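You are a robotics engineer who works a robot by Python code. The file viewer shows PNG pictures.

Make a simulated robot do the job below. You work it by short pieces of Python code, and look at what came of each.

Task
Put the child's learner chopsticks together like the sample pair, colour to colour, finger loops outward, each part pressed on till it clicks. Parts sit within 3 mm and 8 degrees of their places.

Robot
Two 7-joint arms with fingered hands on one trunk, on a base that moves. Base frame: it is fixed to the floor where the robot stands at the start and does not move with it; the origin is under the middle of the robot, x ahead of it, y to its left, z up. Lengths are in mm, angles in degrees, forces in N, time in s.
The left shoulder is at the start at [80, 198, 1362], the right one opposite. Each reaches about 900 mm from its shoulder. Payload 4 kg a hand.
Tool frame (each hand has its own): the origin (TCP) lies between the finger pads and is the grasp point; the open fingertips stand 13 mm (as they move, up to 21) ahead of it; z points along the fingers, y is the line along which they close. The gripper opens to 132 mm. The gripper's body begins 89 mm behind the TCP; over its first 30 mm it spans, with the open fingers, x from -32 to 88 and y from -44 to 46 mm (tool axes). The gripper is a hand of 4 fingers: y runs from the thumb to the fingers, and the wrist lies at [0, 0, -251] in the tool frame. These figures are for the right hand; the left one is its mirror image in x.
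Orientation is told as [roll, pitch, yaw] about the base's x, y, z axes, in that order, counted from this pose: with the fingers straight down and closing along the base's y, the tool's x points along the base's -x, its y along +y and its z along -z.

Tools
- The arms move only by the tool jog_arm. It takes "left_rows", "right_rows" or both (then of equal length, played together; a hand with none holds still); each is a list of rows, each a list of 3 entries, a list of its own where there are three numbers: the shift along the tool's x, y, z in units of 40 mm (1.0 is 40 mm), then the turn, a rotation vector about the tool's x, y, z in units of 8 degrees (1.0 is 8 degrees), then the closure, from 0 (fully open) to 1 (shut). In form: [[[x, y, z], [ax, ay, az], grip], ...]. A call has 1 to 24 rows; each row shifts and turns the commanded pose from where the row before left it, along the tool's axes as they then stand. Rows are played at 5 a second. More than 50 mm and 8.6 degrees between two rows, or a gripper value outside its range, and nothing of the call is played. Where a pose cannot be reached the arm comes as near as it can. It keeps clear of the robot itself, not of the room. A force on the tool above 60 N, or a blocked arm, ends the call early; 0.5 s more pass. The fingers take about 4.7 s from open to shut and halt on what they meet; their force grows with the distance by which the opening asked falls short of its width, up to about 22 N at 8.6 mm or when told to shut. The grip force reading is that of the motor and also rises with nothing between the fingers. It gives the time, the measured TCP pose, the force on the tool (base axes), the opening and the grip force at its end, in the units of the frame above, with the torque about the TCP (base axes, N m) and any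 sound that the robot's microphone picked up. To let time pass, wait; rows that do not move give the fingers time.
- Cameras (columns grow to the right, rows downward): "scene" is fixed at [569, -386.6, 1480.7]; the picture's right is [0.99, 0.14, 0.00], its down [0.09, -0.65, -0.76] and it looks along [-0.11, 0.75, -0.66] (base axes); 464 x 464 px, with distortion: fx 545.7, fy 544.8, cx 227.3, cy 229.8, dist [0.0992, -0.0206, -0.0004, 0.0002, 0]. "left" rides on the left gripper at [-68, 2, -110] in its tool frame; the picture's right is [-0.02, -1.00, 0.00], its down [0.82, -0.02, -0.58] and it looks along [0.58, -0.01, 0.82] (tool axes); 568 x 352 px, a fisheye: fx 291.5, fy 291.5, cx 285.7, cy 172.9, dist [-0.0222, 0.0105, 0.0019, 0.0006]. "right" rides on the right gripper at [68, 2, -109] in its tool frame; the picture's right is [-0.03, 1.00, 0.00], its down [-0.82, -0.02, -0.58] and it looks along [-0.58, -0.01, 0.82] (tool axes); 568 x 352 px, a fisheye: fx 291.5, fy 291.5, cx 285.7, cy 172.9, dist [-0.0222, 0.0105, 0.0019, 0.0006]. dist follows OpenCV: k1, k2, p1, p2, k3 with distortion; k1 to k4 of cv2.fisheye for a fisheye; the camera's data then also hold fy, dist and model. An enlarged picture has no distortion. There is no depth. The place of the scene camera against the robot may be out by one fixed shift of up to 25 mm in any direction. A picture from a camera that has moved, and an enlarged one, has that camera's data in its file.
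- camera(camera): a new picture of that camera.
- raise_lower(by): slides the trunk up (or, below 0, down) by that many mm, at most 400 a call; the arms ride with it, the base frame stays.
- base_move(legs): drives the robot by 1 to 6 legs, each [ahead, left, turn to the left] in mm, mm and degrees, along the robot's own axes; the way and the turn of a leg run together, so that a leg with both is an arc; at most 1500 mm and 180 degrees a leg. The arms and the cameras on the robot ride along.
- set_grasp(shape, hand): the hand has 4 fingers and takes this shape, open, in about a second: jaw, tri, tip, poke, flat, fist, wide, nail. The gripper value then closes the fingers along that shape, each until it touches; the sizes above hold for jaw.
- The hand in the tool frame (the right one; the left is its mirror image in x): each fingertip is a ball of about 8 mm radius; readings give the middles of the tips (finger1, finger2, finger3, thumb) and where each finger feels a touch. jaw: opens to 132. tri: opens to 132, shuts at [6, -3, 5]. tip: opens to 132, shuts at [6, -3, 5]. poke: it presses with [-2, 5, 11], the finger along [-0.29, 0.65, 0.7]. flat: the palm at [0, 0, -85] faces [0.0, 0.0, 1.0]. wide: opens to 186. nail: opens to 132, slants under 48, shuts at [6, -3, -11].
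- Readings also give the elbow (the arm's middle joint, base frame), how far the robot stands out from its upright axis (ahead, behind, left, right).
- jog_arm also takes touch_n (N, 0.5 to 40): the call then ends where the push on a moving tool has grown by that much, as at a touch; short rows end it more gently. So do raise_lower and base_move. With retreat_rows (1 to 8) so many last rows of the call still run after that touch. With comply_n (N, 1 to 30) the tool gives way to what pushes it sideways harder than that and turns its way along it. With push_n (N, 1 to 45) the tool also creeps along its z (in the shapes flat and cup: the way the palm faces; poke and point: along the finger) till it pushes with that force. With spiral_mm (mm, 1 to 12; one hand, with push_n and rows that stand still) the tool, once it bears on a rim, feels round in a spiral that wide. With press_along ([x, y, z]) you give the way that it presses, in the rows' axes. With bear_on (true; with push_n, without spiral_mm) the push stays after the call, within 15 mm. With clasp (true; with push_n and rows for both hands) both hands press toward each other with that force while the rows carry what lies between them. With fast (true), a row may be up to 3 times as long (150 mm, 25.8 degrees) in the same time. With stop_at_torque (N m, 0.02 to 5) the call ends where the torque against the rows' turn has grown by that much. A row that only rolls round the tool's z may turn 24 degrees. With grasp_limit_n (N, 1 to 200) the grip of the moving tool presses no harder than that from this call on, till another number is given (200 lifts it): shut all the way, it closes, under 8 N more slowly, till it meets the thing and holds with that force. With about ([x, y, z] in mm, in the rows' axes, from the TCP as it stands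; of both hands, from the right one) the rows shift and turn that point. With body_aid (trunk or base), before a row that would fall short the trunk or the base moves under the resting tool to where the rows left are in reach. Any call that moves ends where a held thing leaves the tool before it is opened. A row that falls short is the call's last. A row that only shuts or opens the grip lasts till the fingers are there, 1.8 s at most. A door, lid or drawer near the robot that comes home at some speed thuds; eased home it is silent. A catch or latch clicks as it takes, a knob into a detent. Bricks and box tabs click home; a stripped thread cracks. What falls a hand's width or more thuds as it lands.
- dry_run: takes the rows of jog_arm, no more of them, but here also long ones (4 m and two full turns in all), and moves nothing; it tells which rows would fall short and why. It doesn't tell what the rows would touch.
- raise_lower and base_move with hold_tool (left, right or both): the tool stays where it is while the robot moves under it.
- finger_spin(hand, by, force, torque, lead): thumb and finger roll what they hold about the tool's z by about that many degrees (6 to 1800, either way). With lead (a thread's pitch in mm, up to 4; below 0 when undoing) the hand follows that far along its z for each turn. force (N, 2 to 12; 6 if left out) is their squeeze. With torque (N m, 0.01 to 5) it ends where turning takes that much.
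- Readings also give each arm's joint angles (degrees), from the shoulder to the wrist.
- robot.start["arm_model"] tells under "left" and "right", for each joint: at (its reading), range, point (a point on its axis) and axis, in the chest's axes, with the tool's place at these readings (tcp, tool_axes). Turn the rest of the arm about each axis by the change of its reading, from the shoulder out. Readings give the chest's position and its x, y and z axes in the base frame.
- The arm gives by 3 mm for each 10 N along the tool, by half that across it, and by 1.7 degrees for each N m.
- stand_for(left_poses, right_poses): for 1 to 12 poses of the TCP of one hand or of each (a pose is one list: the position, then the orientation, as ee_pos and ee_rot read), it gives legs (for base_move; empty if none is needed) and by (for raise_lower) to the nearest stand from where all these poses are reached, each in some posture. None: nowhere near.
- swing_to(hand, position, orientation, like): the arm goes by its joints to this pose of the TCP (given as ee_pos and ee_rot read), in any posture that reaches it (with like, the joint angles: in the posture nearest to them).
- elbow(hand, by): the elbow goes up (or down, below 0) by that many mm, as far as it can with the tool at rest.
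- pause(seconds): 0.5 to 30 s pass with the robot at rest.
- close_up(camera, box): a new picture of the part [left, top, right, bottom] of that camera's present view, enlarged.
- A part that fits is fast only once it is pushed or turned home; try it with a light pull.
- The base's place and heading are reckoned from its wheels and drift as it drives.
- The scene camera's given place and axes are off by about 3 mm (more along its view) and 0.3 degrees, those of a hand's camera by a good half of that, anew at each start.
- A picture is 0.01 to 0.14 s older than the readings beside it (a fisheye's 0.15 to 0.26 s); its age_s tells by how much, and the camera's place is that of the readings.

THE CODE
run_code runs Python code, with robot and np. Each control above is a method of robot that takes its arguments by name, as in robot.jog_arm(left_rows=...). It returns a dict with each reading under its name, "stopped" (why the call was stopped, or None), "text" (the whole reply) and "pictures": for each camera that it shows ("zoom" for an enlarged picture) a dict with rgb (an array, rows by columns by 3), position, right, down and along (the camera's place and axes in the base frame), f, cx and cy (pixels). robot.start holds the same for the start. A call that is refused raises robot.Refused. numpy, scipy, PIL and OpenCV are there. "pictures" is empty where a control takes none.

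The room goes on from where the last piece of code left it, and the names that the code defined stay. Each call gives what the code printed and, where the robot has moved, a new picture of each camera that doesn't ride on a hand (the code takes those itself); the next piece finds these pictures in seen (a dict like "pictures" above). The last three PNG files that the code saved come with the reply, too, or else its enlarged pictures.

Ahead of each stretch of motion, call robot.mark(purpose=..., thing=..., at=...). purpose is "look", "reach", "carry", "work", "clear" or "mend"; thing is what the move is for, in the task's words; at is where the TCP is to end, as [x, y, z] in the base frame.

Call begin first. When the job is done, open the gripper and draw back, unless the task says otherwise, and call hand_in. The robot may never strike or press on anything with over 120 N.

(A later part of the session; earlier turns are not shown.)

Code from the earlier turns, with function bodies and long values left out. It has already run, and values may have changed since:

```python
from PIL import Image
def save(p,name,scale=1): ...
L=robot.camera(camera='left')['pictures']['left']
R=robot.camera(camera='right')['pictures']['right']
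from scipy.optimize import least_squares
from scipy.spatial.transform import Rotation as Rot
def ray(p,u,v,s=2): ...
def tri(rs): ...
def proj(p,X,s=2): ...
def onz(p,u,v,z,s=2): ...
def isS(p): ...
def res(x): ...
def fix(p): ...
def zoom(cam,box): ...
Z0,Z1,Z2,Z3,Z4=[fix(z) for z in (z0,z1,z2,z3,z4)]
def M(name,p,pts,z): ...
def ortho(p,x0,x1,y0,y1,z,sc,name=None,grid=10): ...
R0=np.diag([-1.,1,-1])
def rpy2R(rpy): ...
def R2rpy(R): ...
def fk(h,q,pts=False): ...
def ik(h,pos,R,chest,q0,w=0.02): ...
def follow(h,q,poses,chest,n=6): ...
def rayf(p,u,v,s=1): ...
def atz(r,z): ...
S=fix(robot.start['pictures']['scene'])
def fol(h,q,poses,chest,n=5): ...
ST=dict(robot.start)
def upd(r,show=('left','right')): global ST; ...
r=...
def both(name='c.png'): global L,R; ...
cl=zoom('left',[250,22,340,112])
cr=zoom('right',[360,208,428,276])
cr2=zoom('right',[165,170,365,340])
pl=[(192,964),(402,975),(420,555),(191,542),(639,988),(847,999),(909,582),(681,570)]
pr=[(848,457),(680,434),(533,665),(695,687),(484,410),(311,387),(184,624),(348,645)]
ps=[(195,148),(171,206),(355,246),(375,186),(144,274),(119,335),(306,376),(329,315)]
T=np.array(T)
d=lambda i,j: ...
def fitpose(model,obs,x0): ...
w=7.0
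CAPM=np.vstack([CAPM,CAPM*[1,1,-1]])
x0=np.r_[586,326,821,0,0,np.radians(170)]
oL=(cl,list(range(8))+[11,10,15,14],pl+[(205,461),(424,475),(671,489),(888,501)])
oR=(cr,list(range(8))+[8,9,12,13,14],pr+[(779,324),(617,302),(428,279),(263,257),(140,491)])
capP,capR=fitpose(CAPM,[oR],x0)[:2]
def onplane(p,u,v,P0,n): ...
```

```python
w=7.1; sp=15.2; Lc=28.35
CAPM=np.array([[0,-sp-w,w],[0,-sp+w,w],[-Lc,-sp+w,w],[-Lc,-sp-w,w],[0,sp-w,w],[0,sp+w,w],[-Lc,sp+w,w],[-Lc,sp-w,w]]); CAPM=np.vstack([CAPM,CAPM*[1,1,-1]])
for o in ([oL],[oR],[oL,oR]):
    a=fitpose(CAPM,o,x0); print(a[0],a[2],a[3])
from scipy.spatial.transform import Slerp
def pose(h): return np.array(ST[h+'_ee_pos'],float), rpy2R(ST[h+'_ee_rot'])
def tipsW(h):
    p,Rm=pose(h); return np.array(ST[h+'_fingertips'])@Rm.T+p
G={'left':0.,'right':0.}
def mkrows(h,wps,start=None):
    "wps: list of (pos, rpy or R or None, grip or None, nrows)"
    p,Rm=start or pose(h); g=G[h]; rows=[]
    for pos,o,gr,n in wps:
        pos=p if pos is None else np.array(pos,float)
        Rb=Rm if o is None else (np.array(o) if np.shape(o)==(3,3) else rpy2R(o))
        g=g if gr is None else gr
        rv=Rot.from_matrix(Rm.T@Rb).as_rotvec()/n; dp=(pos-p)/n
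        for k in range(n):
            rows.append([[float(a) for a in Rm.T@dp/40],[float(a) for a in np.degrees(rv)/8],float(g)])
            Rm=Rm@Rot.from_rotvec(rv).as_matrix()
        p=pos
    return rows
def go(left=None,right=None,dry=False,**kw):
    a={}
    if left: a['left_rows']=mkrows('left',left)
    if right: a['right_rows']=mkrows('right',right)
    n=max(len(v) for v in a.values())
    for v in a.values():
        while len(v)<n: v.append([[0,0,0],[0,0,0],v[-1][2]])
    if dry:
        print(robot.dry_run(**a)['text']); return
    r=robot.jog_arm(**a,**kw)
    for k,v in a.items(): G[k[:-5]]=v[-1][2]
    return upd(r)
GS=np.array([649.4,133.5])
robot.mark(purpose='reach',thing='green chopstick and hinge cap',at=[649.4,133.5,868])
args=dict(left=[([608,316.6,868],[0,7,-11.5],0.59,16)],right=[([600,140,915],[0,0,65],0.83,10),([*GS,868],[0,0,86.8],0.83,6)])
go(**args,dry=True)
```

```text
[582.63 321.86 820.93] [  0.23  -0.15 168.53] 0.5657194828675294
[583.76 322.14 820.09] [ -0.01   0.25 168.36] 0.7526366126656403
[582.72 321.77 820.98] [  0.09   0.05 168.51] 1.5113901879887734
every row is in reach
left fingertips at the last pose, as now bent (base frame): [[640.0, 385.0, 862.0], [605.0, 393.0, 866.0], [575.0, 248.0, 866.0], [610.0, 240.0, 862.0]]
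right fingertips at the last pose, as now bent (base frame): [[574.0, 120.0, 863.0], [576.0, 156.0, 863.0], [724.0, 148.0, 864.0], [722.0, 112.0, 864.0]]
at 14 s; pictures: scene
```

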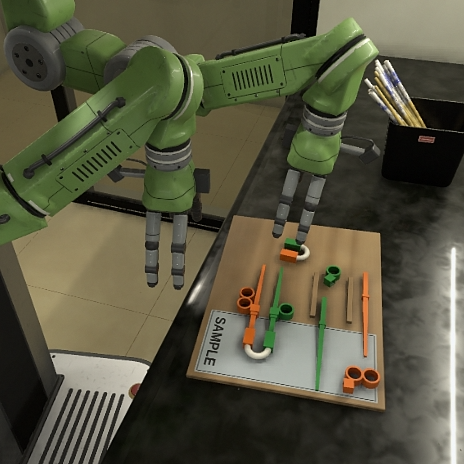

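```python
r=go(**args)
print(ST['left_fingertips'],ST['right_fingertips']); print(tipsW('left'),tipsW('right'))
both()
```

```text
t 17.7 stopped None
left [608.3, 317.2, 869.3] [-0.2, 7.2, -11.4] F [0.3, 0.0, -0.3] T [-0.04, 0.02, 0.01] open 53.5 gf 0.1 q [-15.6, -3.0, 71.8, 35.6, 122.9, 145.1, -143.5]
right [647.6, 134.5, 870.1] [0.1, -0.2, 86.6] F [-0.1, -0.5, 0.4] T [0.0, -0.03, 0.01] open 22.2 gf 0.1 q [-11.3, -1.6, 68.6, 39.0, 130.1, 134.4, -35.3]
{"left joints allow a turn about the tool's z of": [40.0, -330.0], "right joints allow a turn about the tool's z of": [230.0, -150.0]}
[[-18.8, 34.4, 4.7], [18.4, 35.3, 5.6], [18.6, -34.9, 4.9], [-18.1, -35.4, 6.4]] [[17.4, 18.4, 4.7], [-17.8, 19.4, 5.5], [-18.2, -19.2, 4.5], [18.4, -19.0, 5.0]]
[[632.79 347.34 862.16]
 [596.68 355.53 865.93]
 [582.72 286.74 866.89]
 [618.13 279.08 860.8 ]] [[628.19 118.24 865.37]
 [629.28 153.44 864.7 ]
 [667.84 151.55 865.63]
 [665.47 115.02 865.  ]]
at 18 s; pictures: scene, c.png
```

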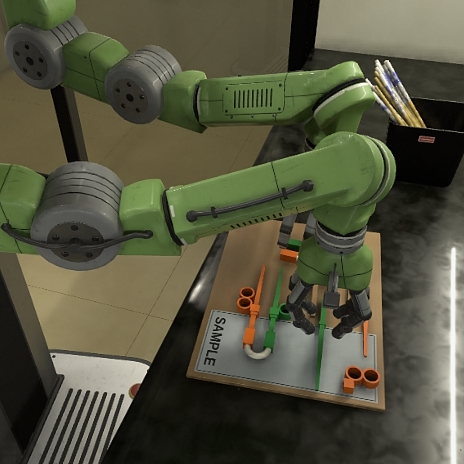

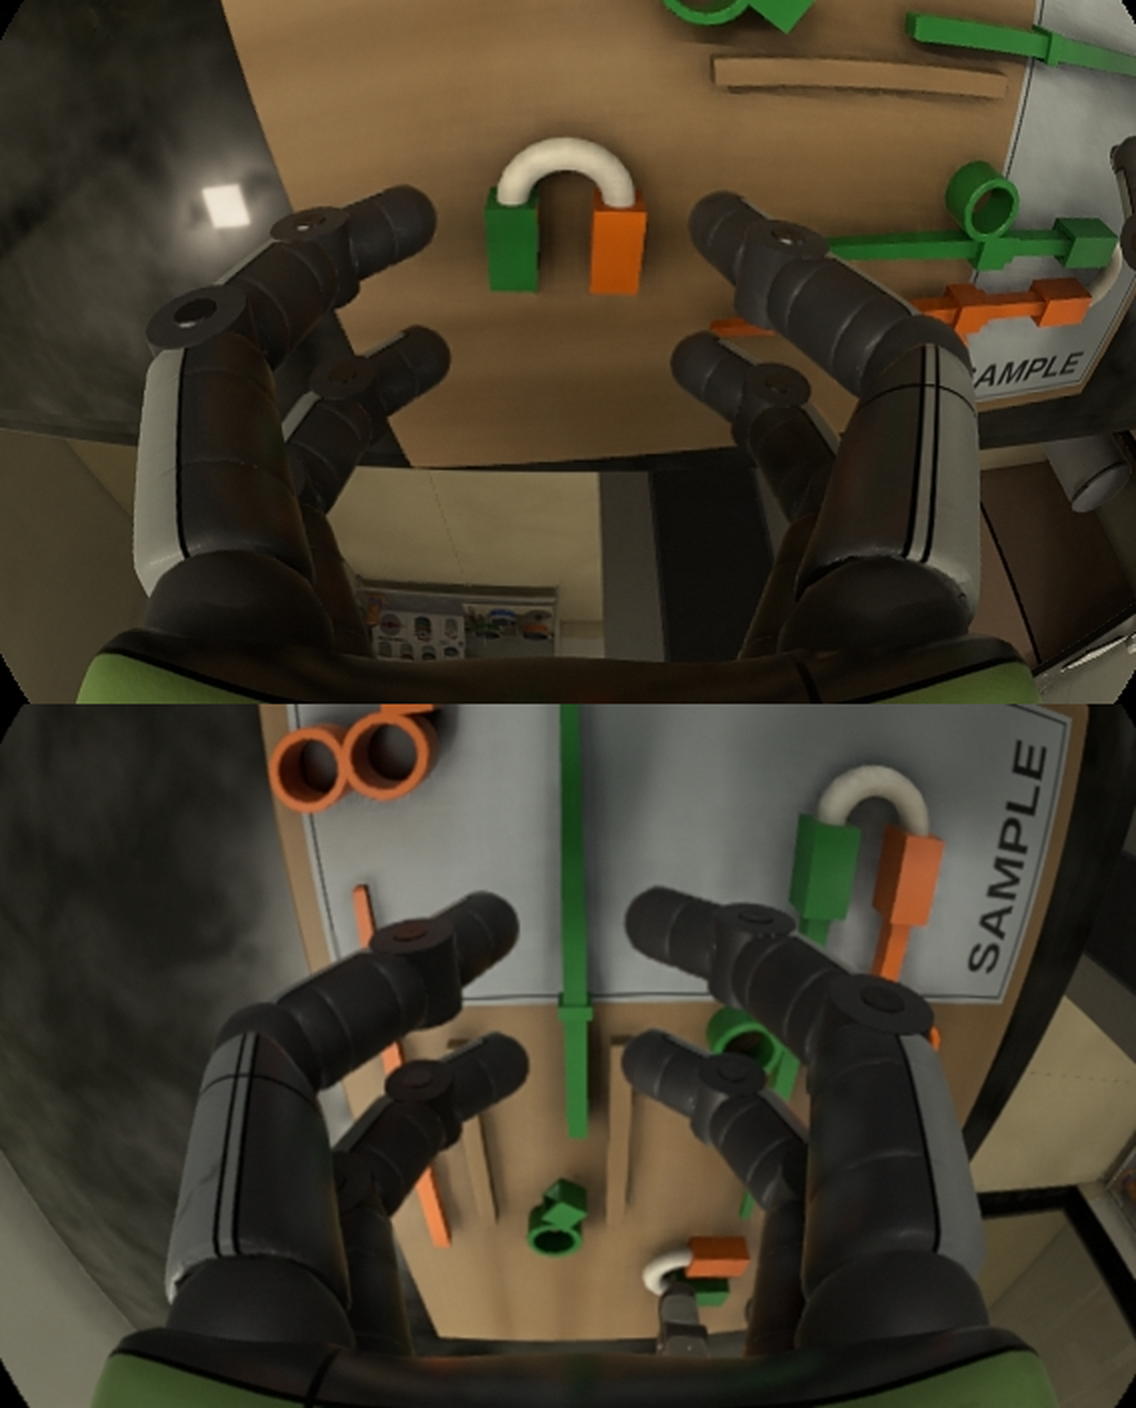

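```python
s1=zoom('scene',[282,265,378,361]); save(s1,'a.png',2)
g1=zoom('right',[200,60,370,230]); save(g1,'b.png',2)
l1=zoom('left',[185,55,385,215]); save(l1,'c.png',2)
print(proj(g1,tipsW('right'))); print(proj(l1,tipsW('left'))); print(proj(s1,tipsW('right')+[3.8,5,0]))
```

```text
[[830.7  423.65]
 [816.86 822.44]
 [339.85 843.69]
 [290.07 421.38]]
[[126.66 485.29]
 [177.22 846.04]
 [912.24 867.19]
 [984.69 504.92]]
[[264.9  583.8 ]
 [278.23 405.74]
 [537.4  438.5 ]
 [522.92 631.01]]
at 18 s; pictures: a.png, b.png, c.png
```

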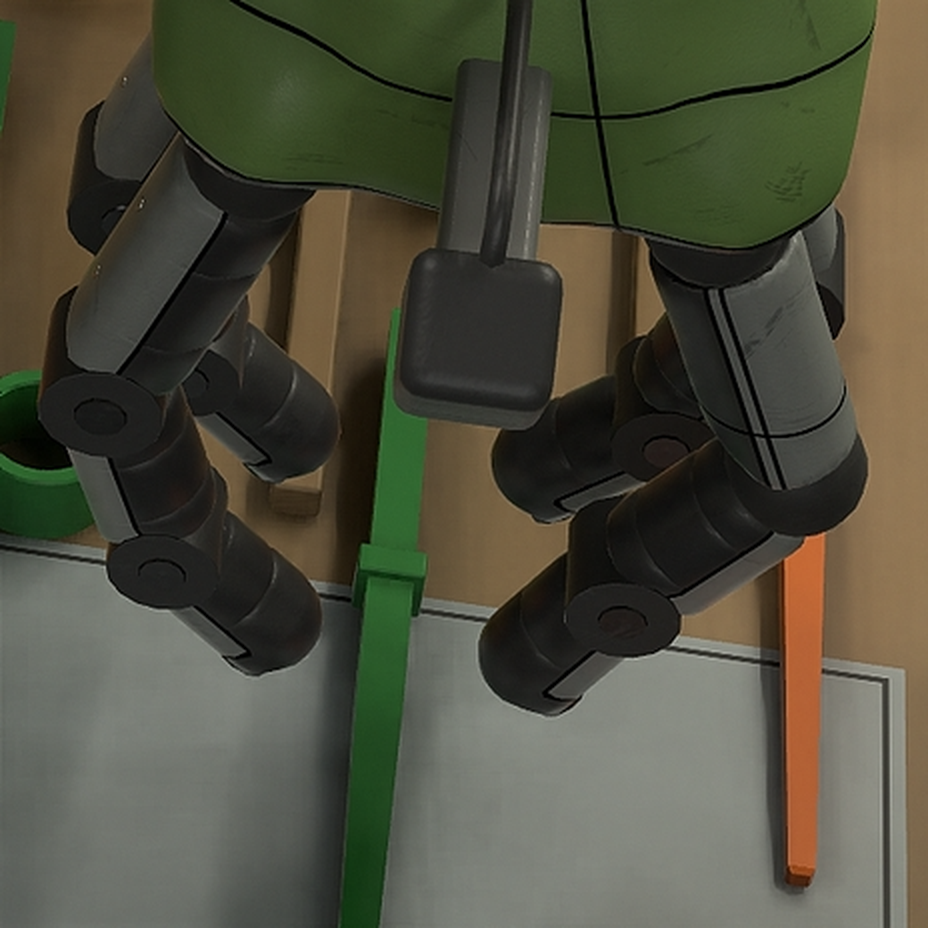

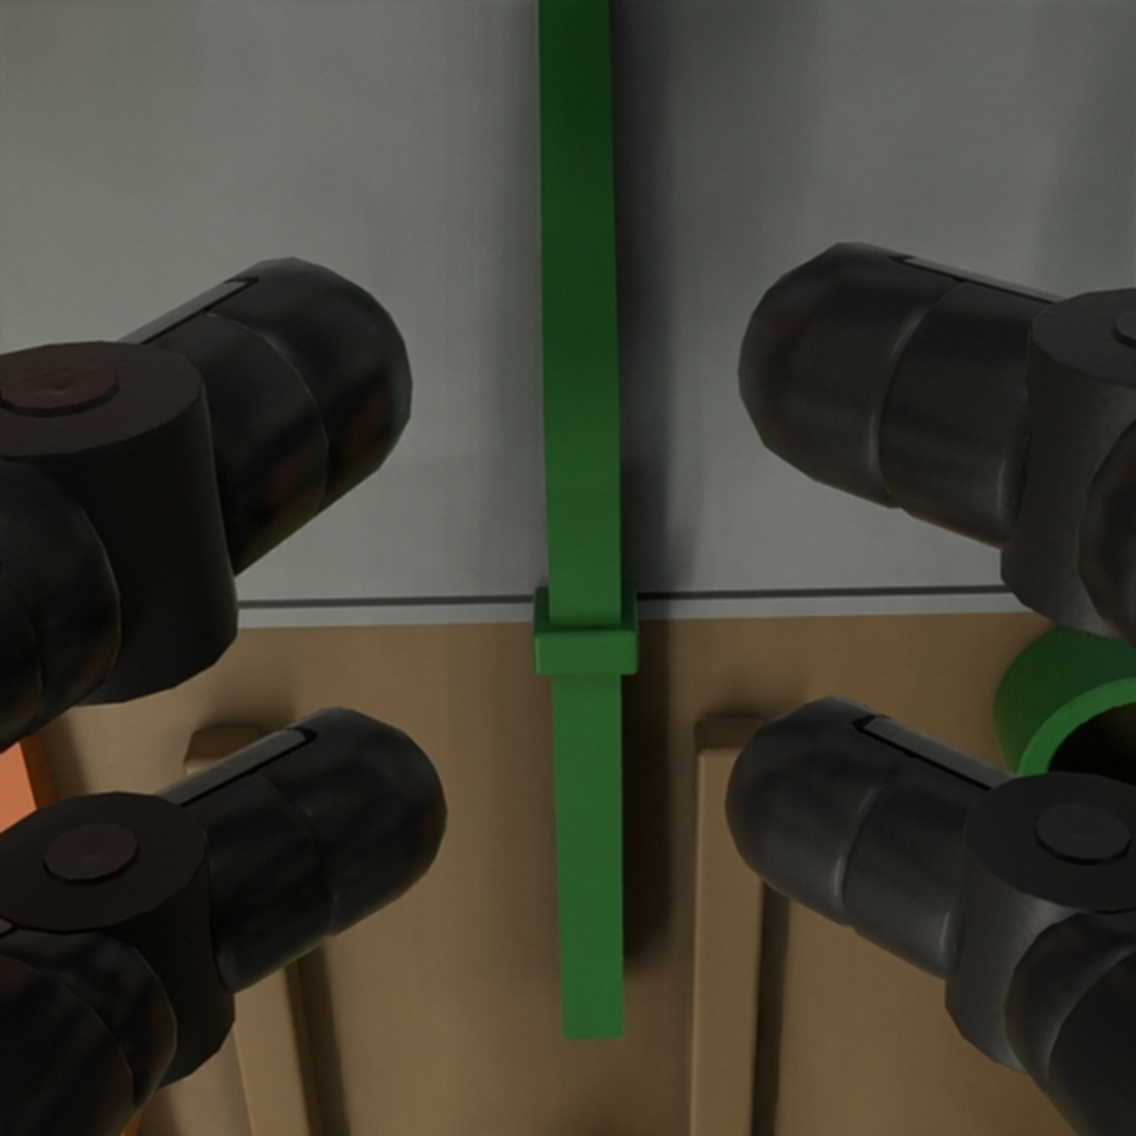

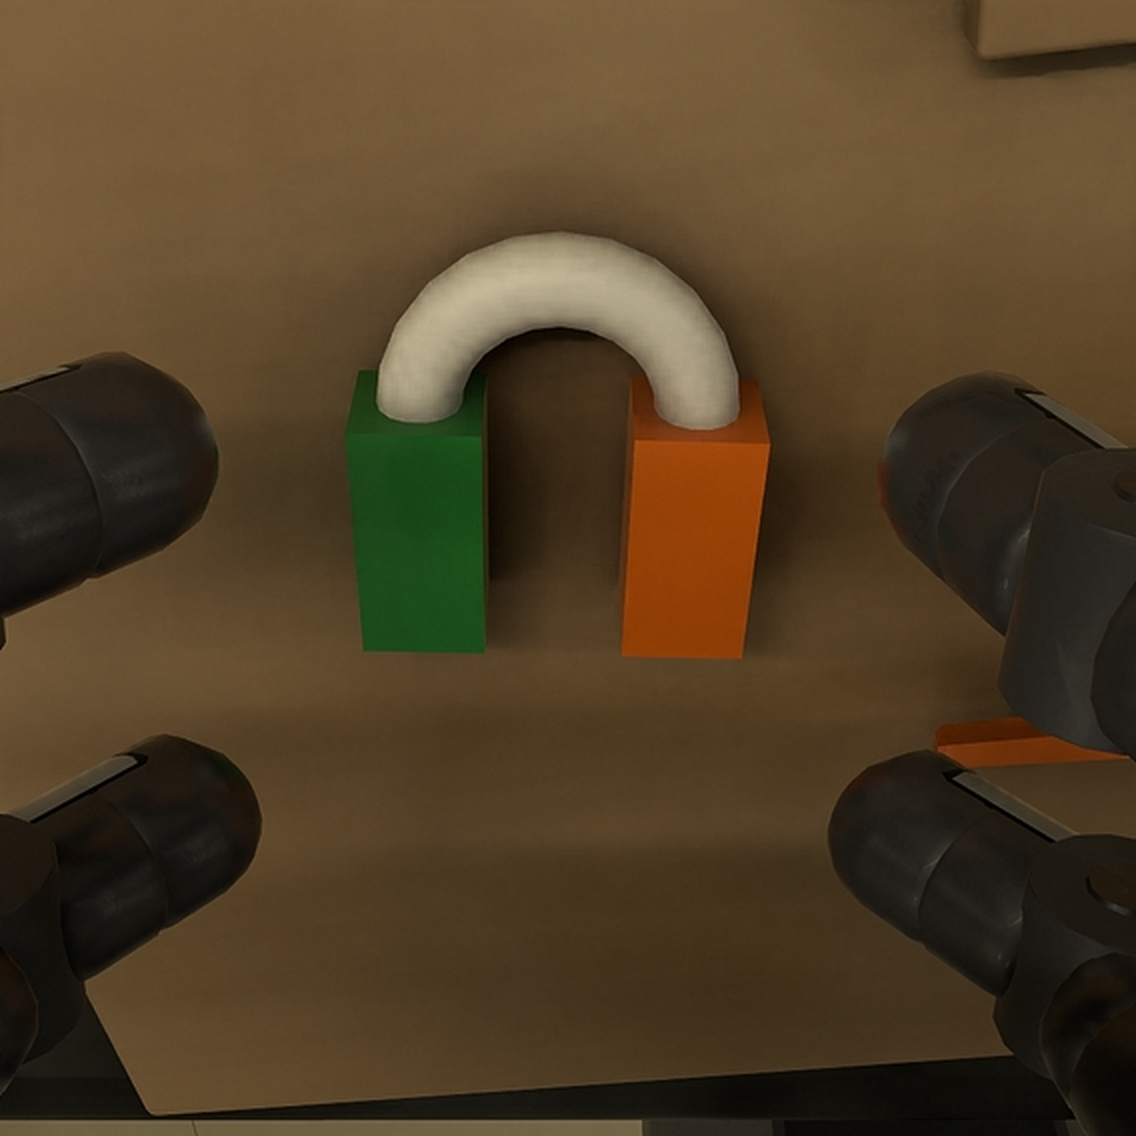

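```python
p,Rm=pose('right')
for uv,x in [((58,380),28),((90,853),-8.3),((1082,830),-8.3)]:
    print(Rm.T@(onplane(g1,*uv,p+Rm[:,0]*x,Rm[:,0])-p))
for uv,x in [((855,372),17.4),((825,803),-17.8),((347,813),-18.2),((295,384),18.4)]:
    print('ball',Rm.T@(onplane(g1,*uv,p+Rm[:,0]*x,Rm[:,0])-p))
M('collar',g1,[(534,628),(638,627),(637,672),(536,674)],824.4)
M('collar bottom',g1,[(537,589),(634,589)],813.9)
M('butt',g1,[(564,1037),(623,1037)],824.4)
M('shaft',g1,[(549,622),(620,622)],822.7)
M('shaft',g1,[(540,5),(608,5)],820.3)
a=fitpose(CAPM,[(l1,list(range(8))+[11,15],[(362,650),(485,653),(481,435),(346,431),(622,655),(743,658),(770,443),(634,440),(359,370),(757,381)])],x0); print(a[0],a[2],a[3])
g2=zoom('right',[300,250,400,345]); save(g2,'a.png',2)
g3=zoom('right',[160,110,300,290]); save(g3,'b.png',2)
print(proj(g2,tipsW('left')))
```

```text
[ 28.   -29.77  -9.77]
[ -8.3  -34.69  -8.86]
[-8.3  36.18 -8.53]
ball [17.4  21.21 13.46]
ball [-17.8   20.36   8.09]
ball [-18.2  -19.03   8.61]
ball [ 18.4  -19.46  11.39]
collar [[653.3, 157.4], [642.8, 158.2], [643.2, 163.6], [653.6, 162.9]] mean [648.24 160.5  824.4 ]
collar bottom [[653.3, 158.9], [643.0, 159.8]] mean [648.14 159.34 813.9 ]
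butt [[655.3, 214.4], [648.2, 215.1]] mean [651.76 214.75 824.4 ]
shaft [[651.8, 157.8], [644.6, 158.5]] mean [648.21 158.14 822.7 ]
shaft [[647.1, 99.2], [641.4, 99.7]] mean [644.29  99.44 820.3 ]
[587.02 319.03 825.25] [  8.33   1.21 169.7 ] 24.826723996379407
[[218.87 884.79]
 [576.27 946.49]
 [797.8  603.32]
 [376.45 507.08]]
at 18 s; pictures: a.png, b.png
```

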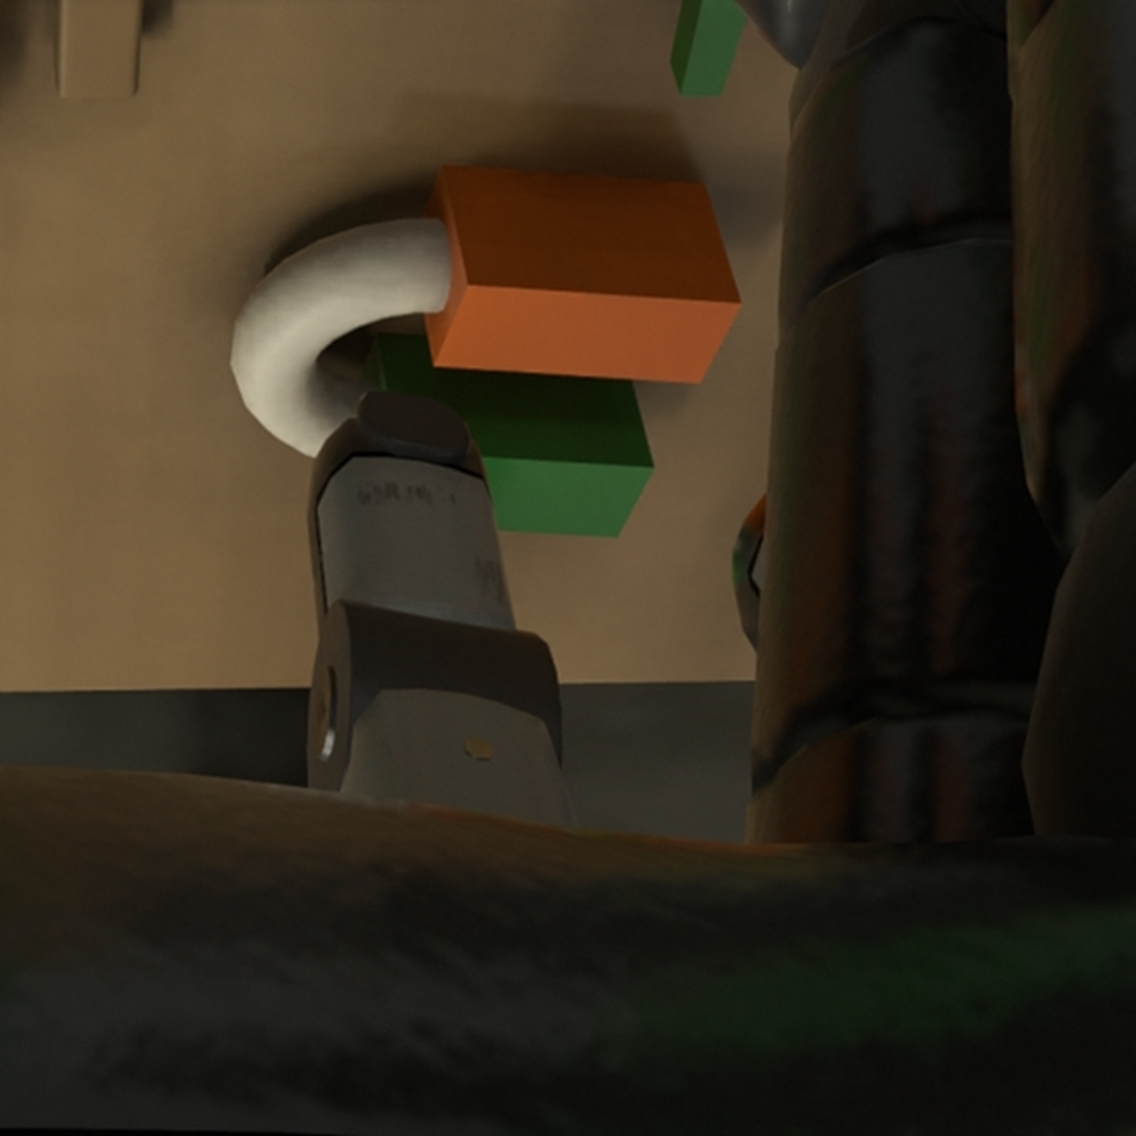

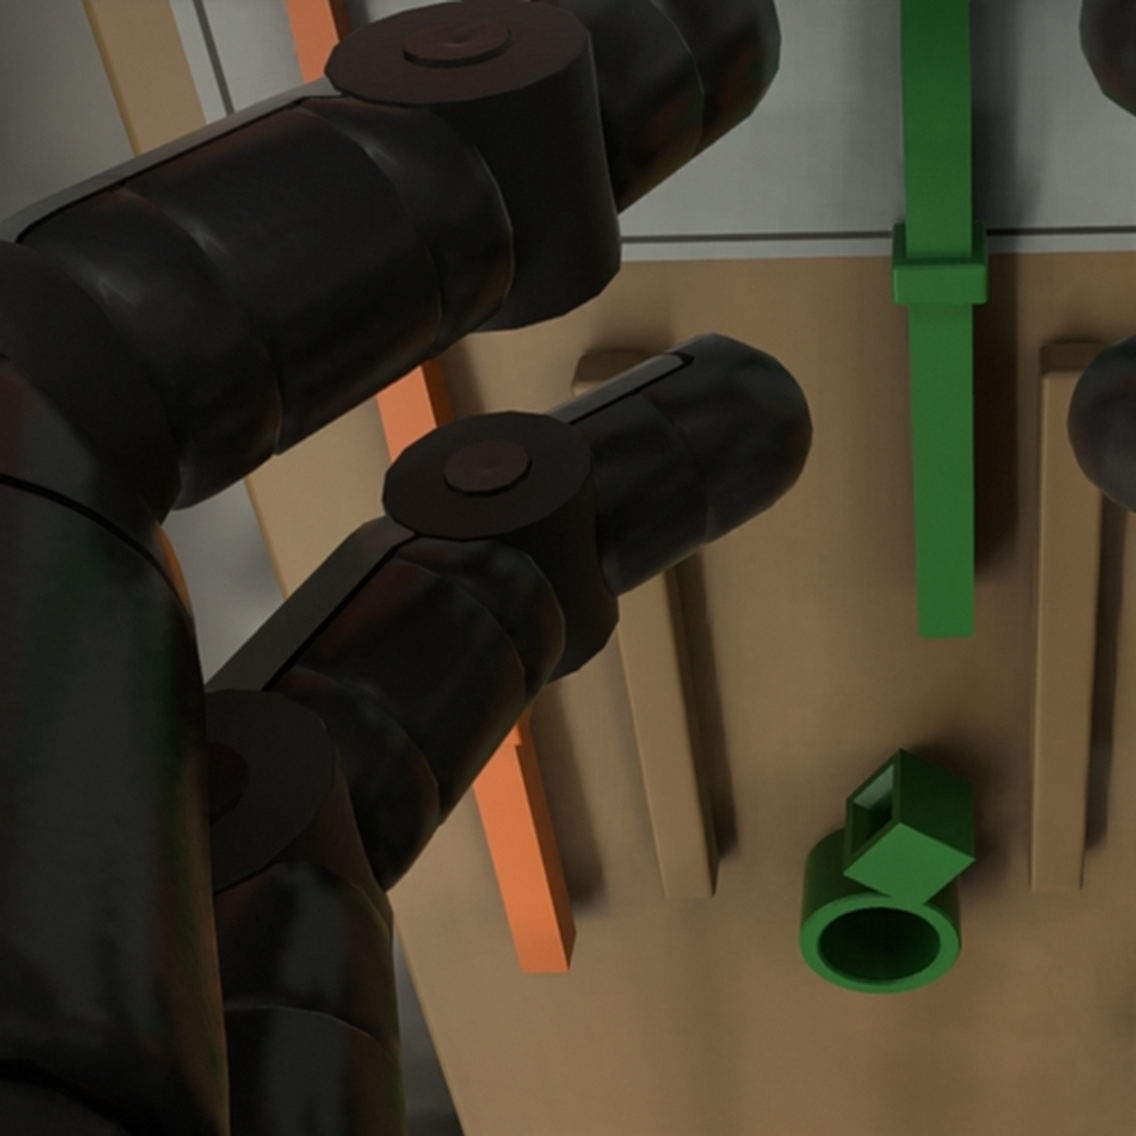

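```python
a=fitpose(CAPM,[(l1,list(range(8))+[11,14],[(362,650),(485,653),(481,435),(346,431),(622,655),(743,658),(770,443),(634,440),(359,370),(757,381)])],x0); print(a[0],a[2],a[3])
tl=a[0]-24.6*a[1][:,0]; print(tl)
assert np.linalg.norm(tl[:2]-[606.8,316.9])<4
robot.mark(purpose='reach',thing='green chopstick and hinge cap',at=[647.2,133.2,827])
r=go(left=[([tl[0],tl[1],836],[0,7,-11.5],None,4)],right=[([647.2,133.2,834],[0,0,86.4],None,4)])
r=go(right=[([647.2,133.2,825],[0,0,86.4],None,9)],touch_n=2.5)
print(ST['right_fingertips'],tipsW('right'))
both()
```

```text
[583.8  321.92 819.73] [ -0.04  -0.46 168.42] 0.7018111185874918
[607.9  316.98 819.53]
t 19.0 stopped None
left [606.5, 315.1, 837.6] [0.0, 6.8, -11.4] F [0.0, 0.5, -1.1] T [0.05, -0.01, -0.01] open 53.5 gf 0.1 q [-15.8, -3.0, 67.0, 38.7, 126.1, 140.6, -139.9]
right [648.8, 132.2, 832.3] [-0.2, 0.4, 86.6] F [-0.3, 0.4, -0.2] T [-0.03, 0.03, -0.02] open 22.2 gf 0.1 q [-11.5, -1.1, 63.4, 40.9, 133.1, 129.1, -31.7]
{"left joints allow a turn about the tool's z of": [40.0, -330.0], "right joints allow a turn about the tool's z of": [220.0, -150.0]}
t 20.3 stopped stopped in row 4 (right hand): the force on the tool changed by as much as was asked; the commanded pose now lies on the row's line, as far along as the tool got
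left [606.2, 315.2, 837.8] [0.0, 6.7, -11.4] F [-0.7, -0.7, 0.0] T [0.01, 0.02, 0.01] open 53.5 gf 0.0 q [-15.8, -3.0, 67.0, 38.7, 126.1, 140.6, -139.9]
right [648.8, 133.3, 831.5] [-0.2, 0.4, 86.7] F [0.4, -0.6, 0.2] T [-0.02, 0.0, -0.01] open 22.2 gf 0.1 q [-11.5, -1.4, 63.4, 41.1, 133.2, 129.0, -31.6]
{"right joints allow a turn about the tool's z of": [220.0, -150.0], 'stopped in row 4 (right hand)': "the force on the tool changed by as much as was asked; the commanded pose now lies on the row's line, as far along as the tool got"}
[[17.4, 18.4, 4.7], [-17.8, 19.4, 5.5], [-18.2, -19.2, 4.5], [18.4, -19.0, 5.0]] [[629.44 116.95 826.86]
 [630.47 152.15 825.81]
 [669.03 150.33 826.94]
 [666.72 113.8  826.69]]
at 20 s; pictures: scene, c.png
```

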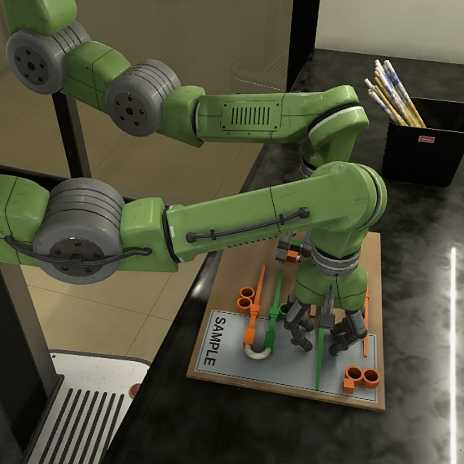

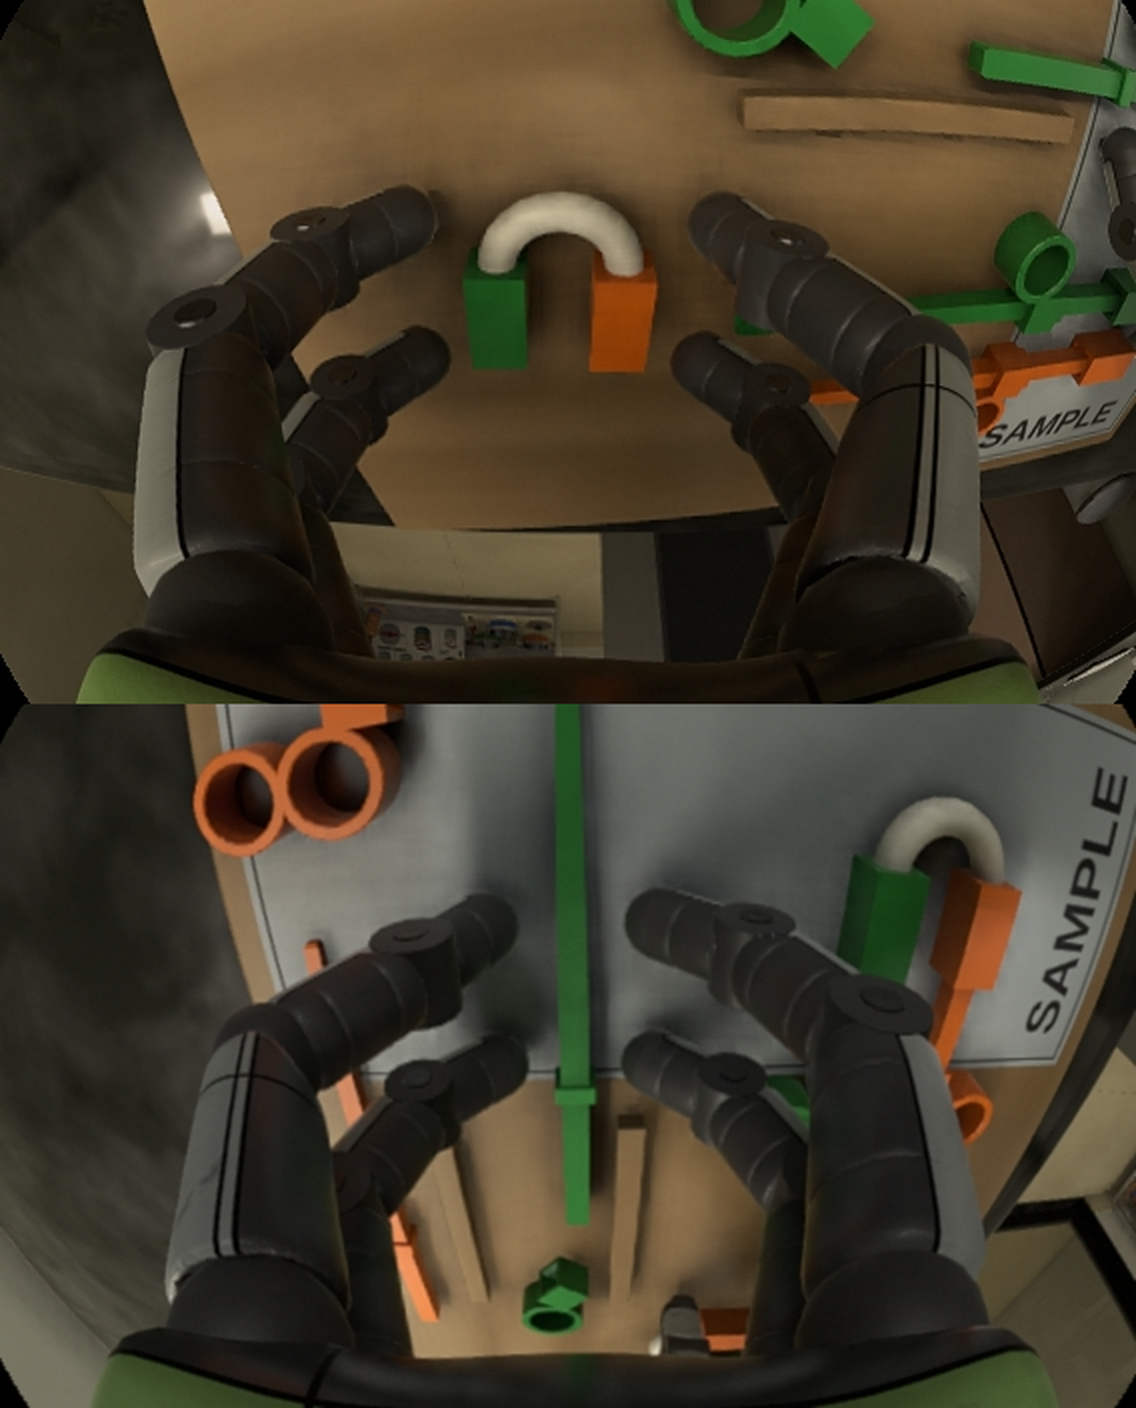

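```python
print(r['text'])
s2=zoom('scene',[284,295,362,373]); save(s2,'a.png',2)
l2=zoom('left',[530,50,590,125]); save(l2,'b.png',2)
g4=zoom('right',[220,80,360,220]); save(g4,'c.png',2)
print(proj(l2,tipsW('right'))); print(proj(s2,tipsW('right')+[3.8,5,0])); print(proj(g4,tipsW('right')))
```

```text
t: 20.3
left_ee_pos: [606.2, 315.2, 837.8]
left_ee_rot: [0.0, 6.7, -11.4]
left_ft_force: [-0.7, -0.7, 0.0]
left_torque: [0.01, 0.02, 0.01]
left_opening: 53.5
left_finger_force: 0.0
left_shape: jaw
left_fingertips: [[-18.8, 34.4, 4.7], [18.4, 35.3, 5.6], [18.6, -34.9, 4.9], [-18.1, -35.4, 6.4]]
left_joint angles: [-15.8, -3.0, 67.0, 38.7, 126.1, 140.6, -139.9]
left_elbow: [336.4, 395.8, 1054.7]
right_ee_pos: [648.8, 133.3, 831.5]
right_ee_rot: [-0.2, 0.4, 86.7]
right_ft_force: [0.4, -0.6, 0.2]
right_torque: [-0.02, 0.0, -0.01]
right_opening: 22.2
right_finger_force: 0.1
right_shape: jaw
right_fingertips: [[17.4, 18.4, 4.7], [-17.8, 19.4, 5.5], [-18.2, -19.2, 4.5], [18.4, -19.0, 5.0]]
right_joint angles: [-11.5, -1.4, 63.4, 41.1, 133.2, 129.0, -31.6]
right_elbow: [345.3, 73.6, 1048.5]
right joints allow a turn about the tool's z of: [220.0, -150.0]
trunk travel left (down, up): [-674.0, 166.0]
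robot x, y, heading: [110.3, 238.6, 0.3]
stands out: [609.0, 275.0, 281.0, 278.0]
chest position: [109.7, 237.9, 1265.1]
chest axes: [[1.0, 0.0006, -0.0025], [-0.0006, 1.0, 0.0001], [0.0025, -0.0001, 1.0]]
stopped in row 4 (right hand): the force on the tool changed by as much as was asked; the commanded pose now lies on the row's line, as far along as the tool got
Traceback (most recent call last):
  File "code22", line 4, in <module>
    l2=zoom('left',[530,50,590,125]); save(l2,'b.png',2)
  File "code6", line 7, in zoom
    return fix(robot.close_up(camera=cam,box=[float(b) for b in box])['pictures']['zoom'])
               ~~~~~~~~~~~~~~^^^^^^^^^^^^^^^^^^^^^^^^^^^^^^^^^^^^^^^^
Refused: 590.0 is not a number from 0 to 568
at 20 s; pictures: a.png
```

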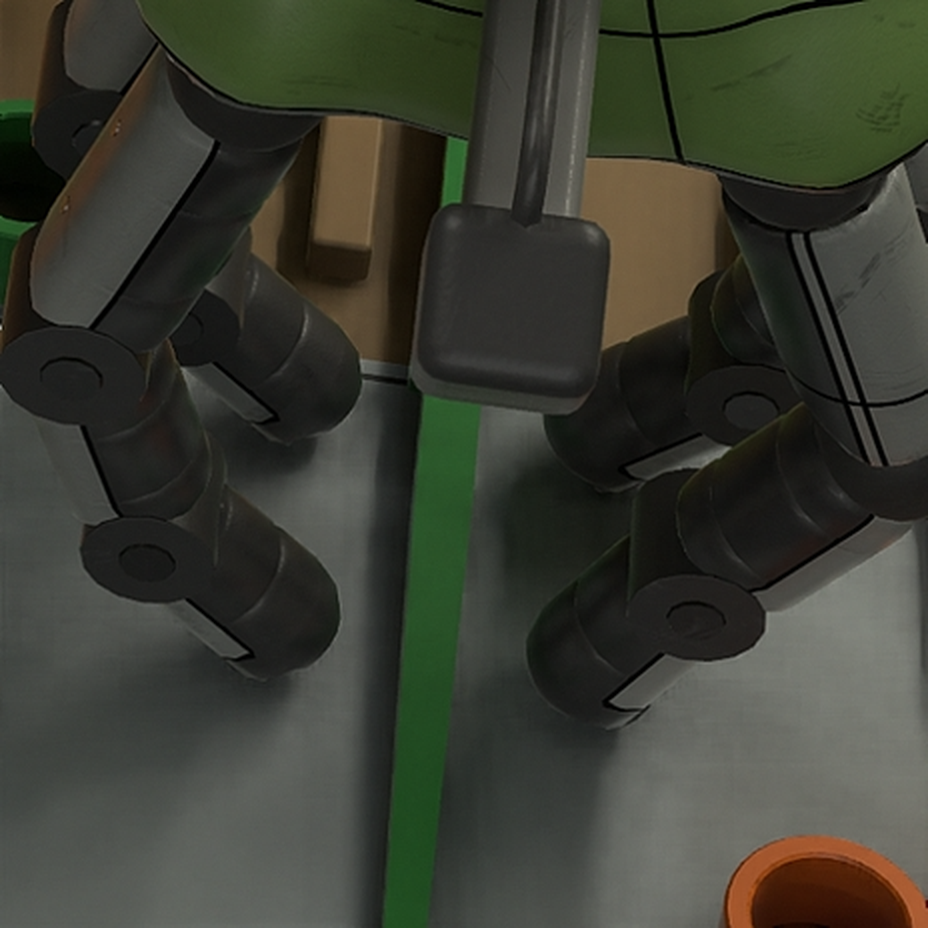

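```python
l2=zoom('left',[540,55,568,115]); save(l2,'b.png',2)
g4=zoom('right',[220,80,360,220]); save(g4,'c.png',2)
print(proj(l2,tipsW('right'))); print(proj(s2,tipsW('right')+[3.8,5,0])); print(proj(g4,tipsW('right')))
```

```text
[[ 2064.     323.37]
 [  857.71   473.84]
 [ 2214.22 -1091.24]
 [ 3846.01 -1320.74]]
[[280.58 574.4 ]
 [296.46 356.27]
 [606.64 395.56]
 [589.24 631.03]]
[[835.42 308.88]
 [821.12 817.95]
 [216.14 844.82]
 [147.67 306.28]]
at 20 s; pictures: b.png, c.png
```

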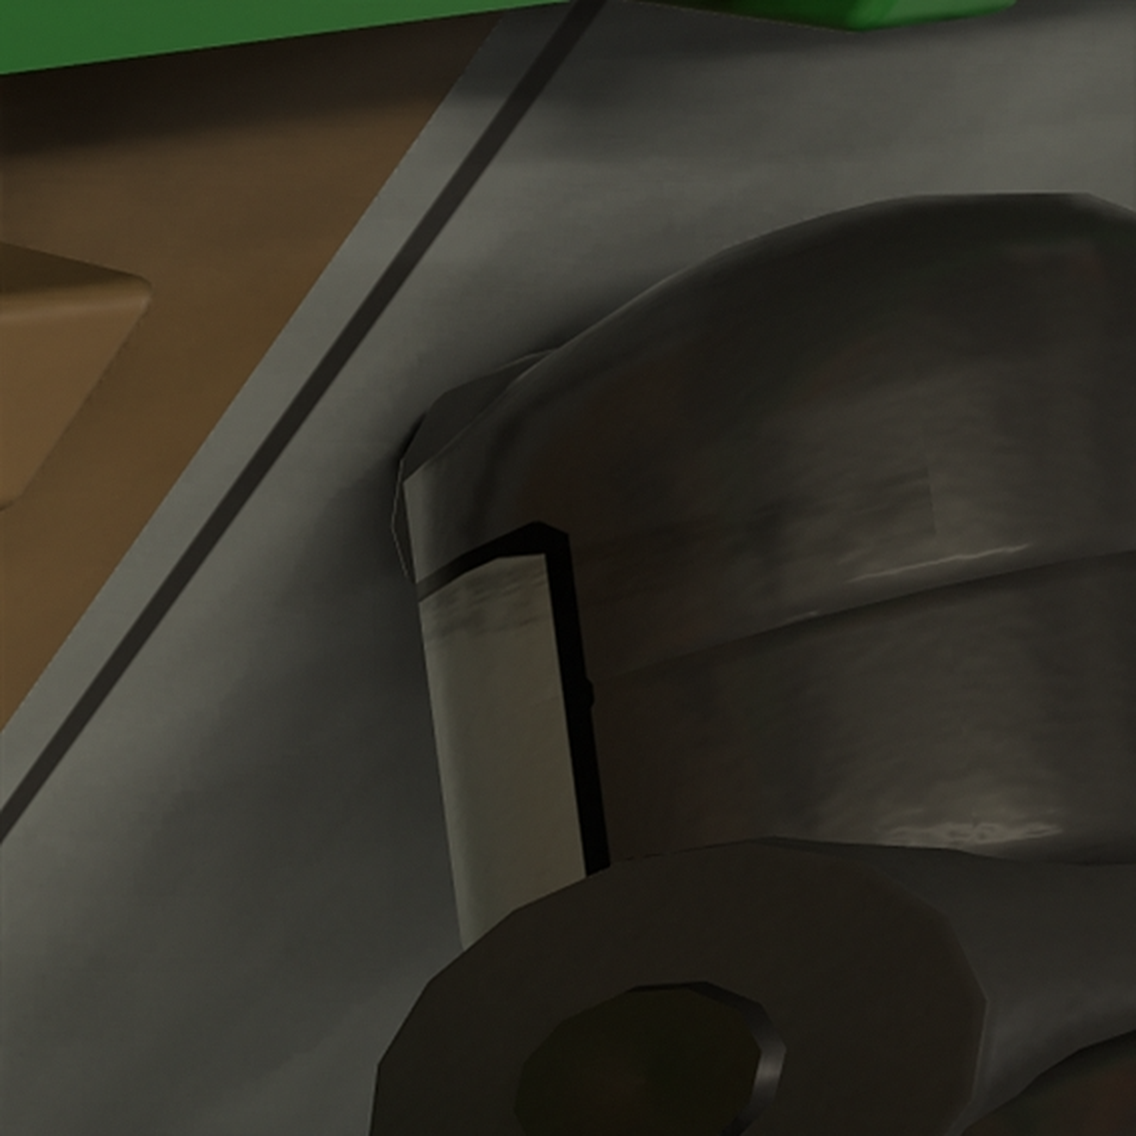

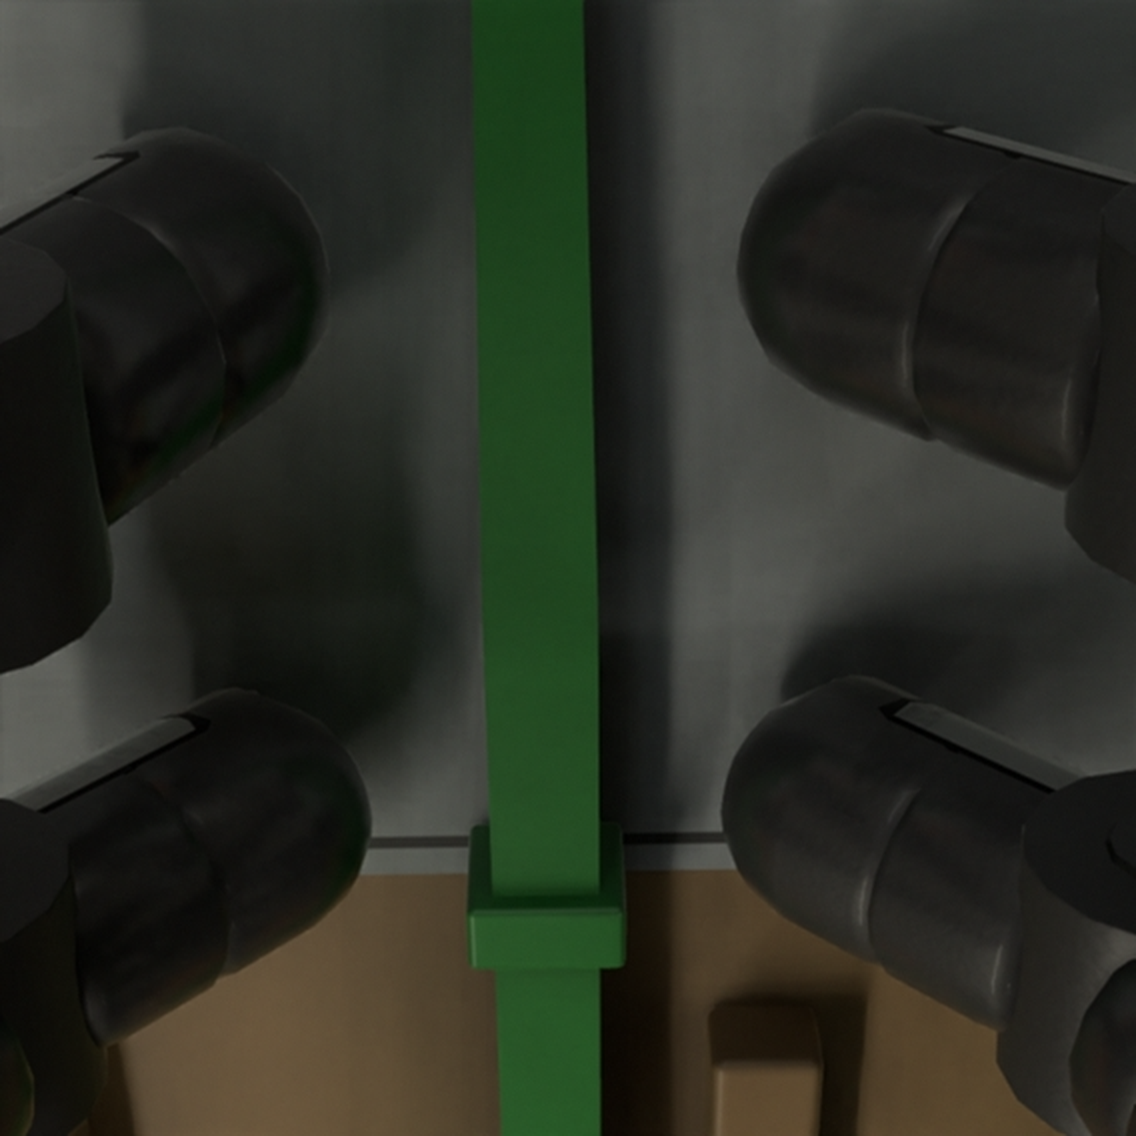

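```python
im=Image.fromarray(np.asarray(S['rgb']).astype('uint8'))
o=Image.new('RGB',(1200,1000)); o.paste(im.crop((0,150,100,340)).resize((500,950),Image.LANCZOS),(0,0)); o.paste(im.crop((120,0,250,180)).resize((650,900),Image.LANCZOS),(520,0)); o.save('a.png')
save(zoom('scene',[270,90,400,260]),'b.png',2)
save(zoom('left',[468,200,568,352]),'c.png',1.5)
p0=np.array(robot.start['right_ee_pos'])
for u,v in [(19,222),(37,217),(46,224),(50,245),(27,253),(22,228)]:
    o_,d_=rayf(S,u,v); print([ (R0@(o_+d_*((p0[0]+x-o_[0])/d_[0])-p0)).round(0) for x in (35,45,55)])
p,Rm=pose('right')
print([Rm.T@(onz(g4,u,v,824.4)-p) for u,v in [(470,908),(626,907),(625,967),(472,968)]])
```

```text
[array([ -35.,   -4., -137.]), array([ -45.,  -19., -150.]), array([ -55.,  -33., -163.])]
[array([ -35.,   25., -119.]), array([ -45.,    9., -133.]), array([ -55.,   -7., -147.])]
[array([ -35.,   37., -100.]), array([ -45.,   20., -115.]), array([ -55.,    4., -130.])]
[array([-35.,  33., -75.]), array([-45.,  17., -91.]), array([ -55.,    0., -107.])]
[array([ -35.,   -7., -102.]), array([ -45.,  -22., -117.]), array([ -55.,  -36., -132.])]
[array([ -35.,   -3., -128.]), array([ -45.,  -17., -142.]), array([ -55.,  -32., -156.])]
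[array([-25.8 ,  -3.37,   6.93]), array([-25.95,   7.  ,   6.89]), array([-31.16,   6.92,   6.86]), array([-31.01,  -3.46,   6.9 ])]
at 20 s; pictures: a.png, b.png, c.png
```

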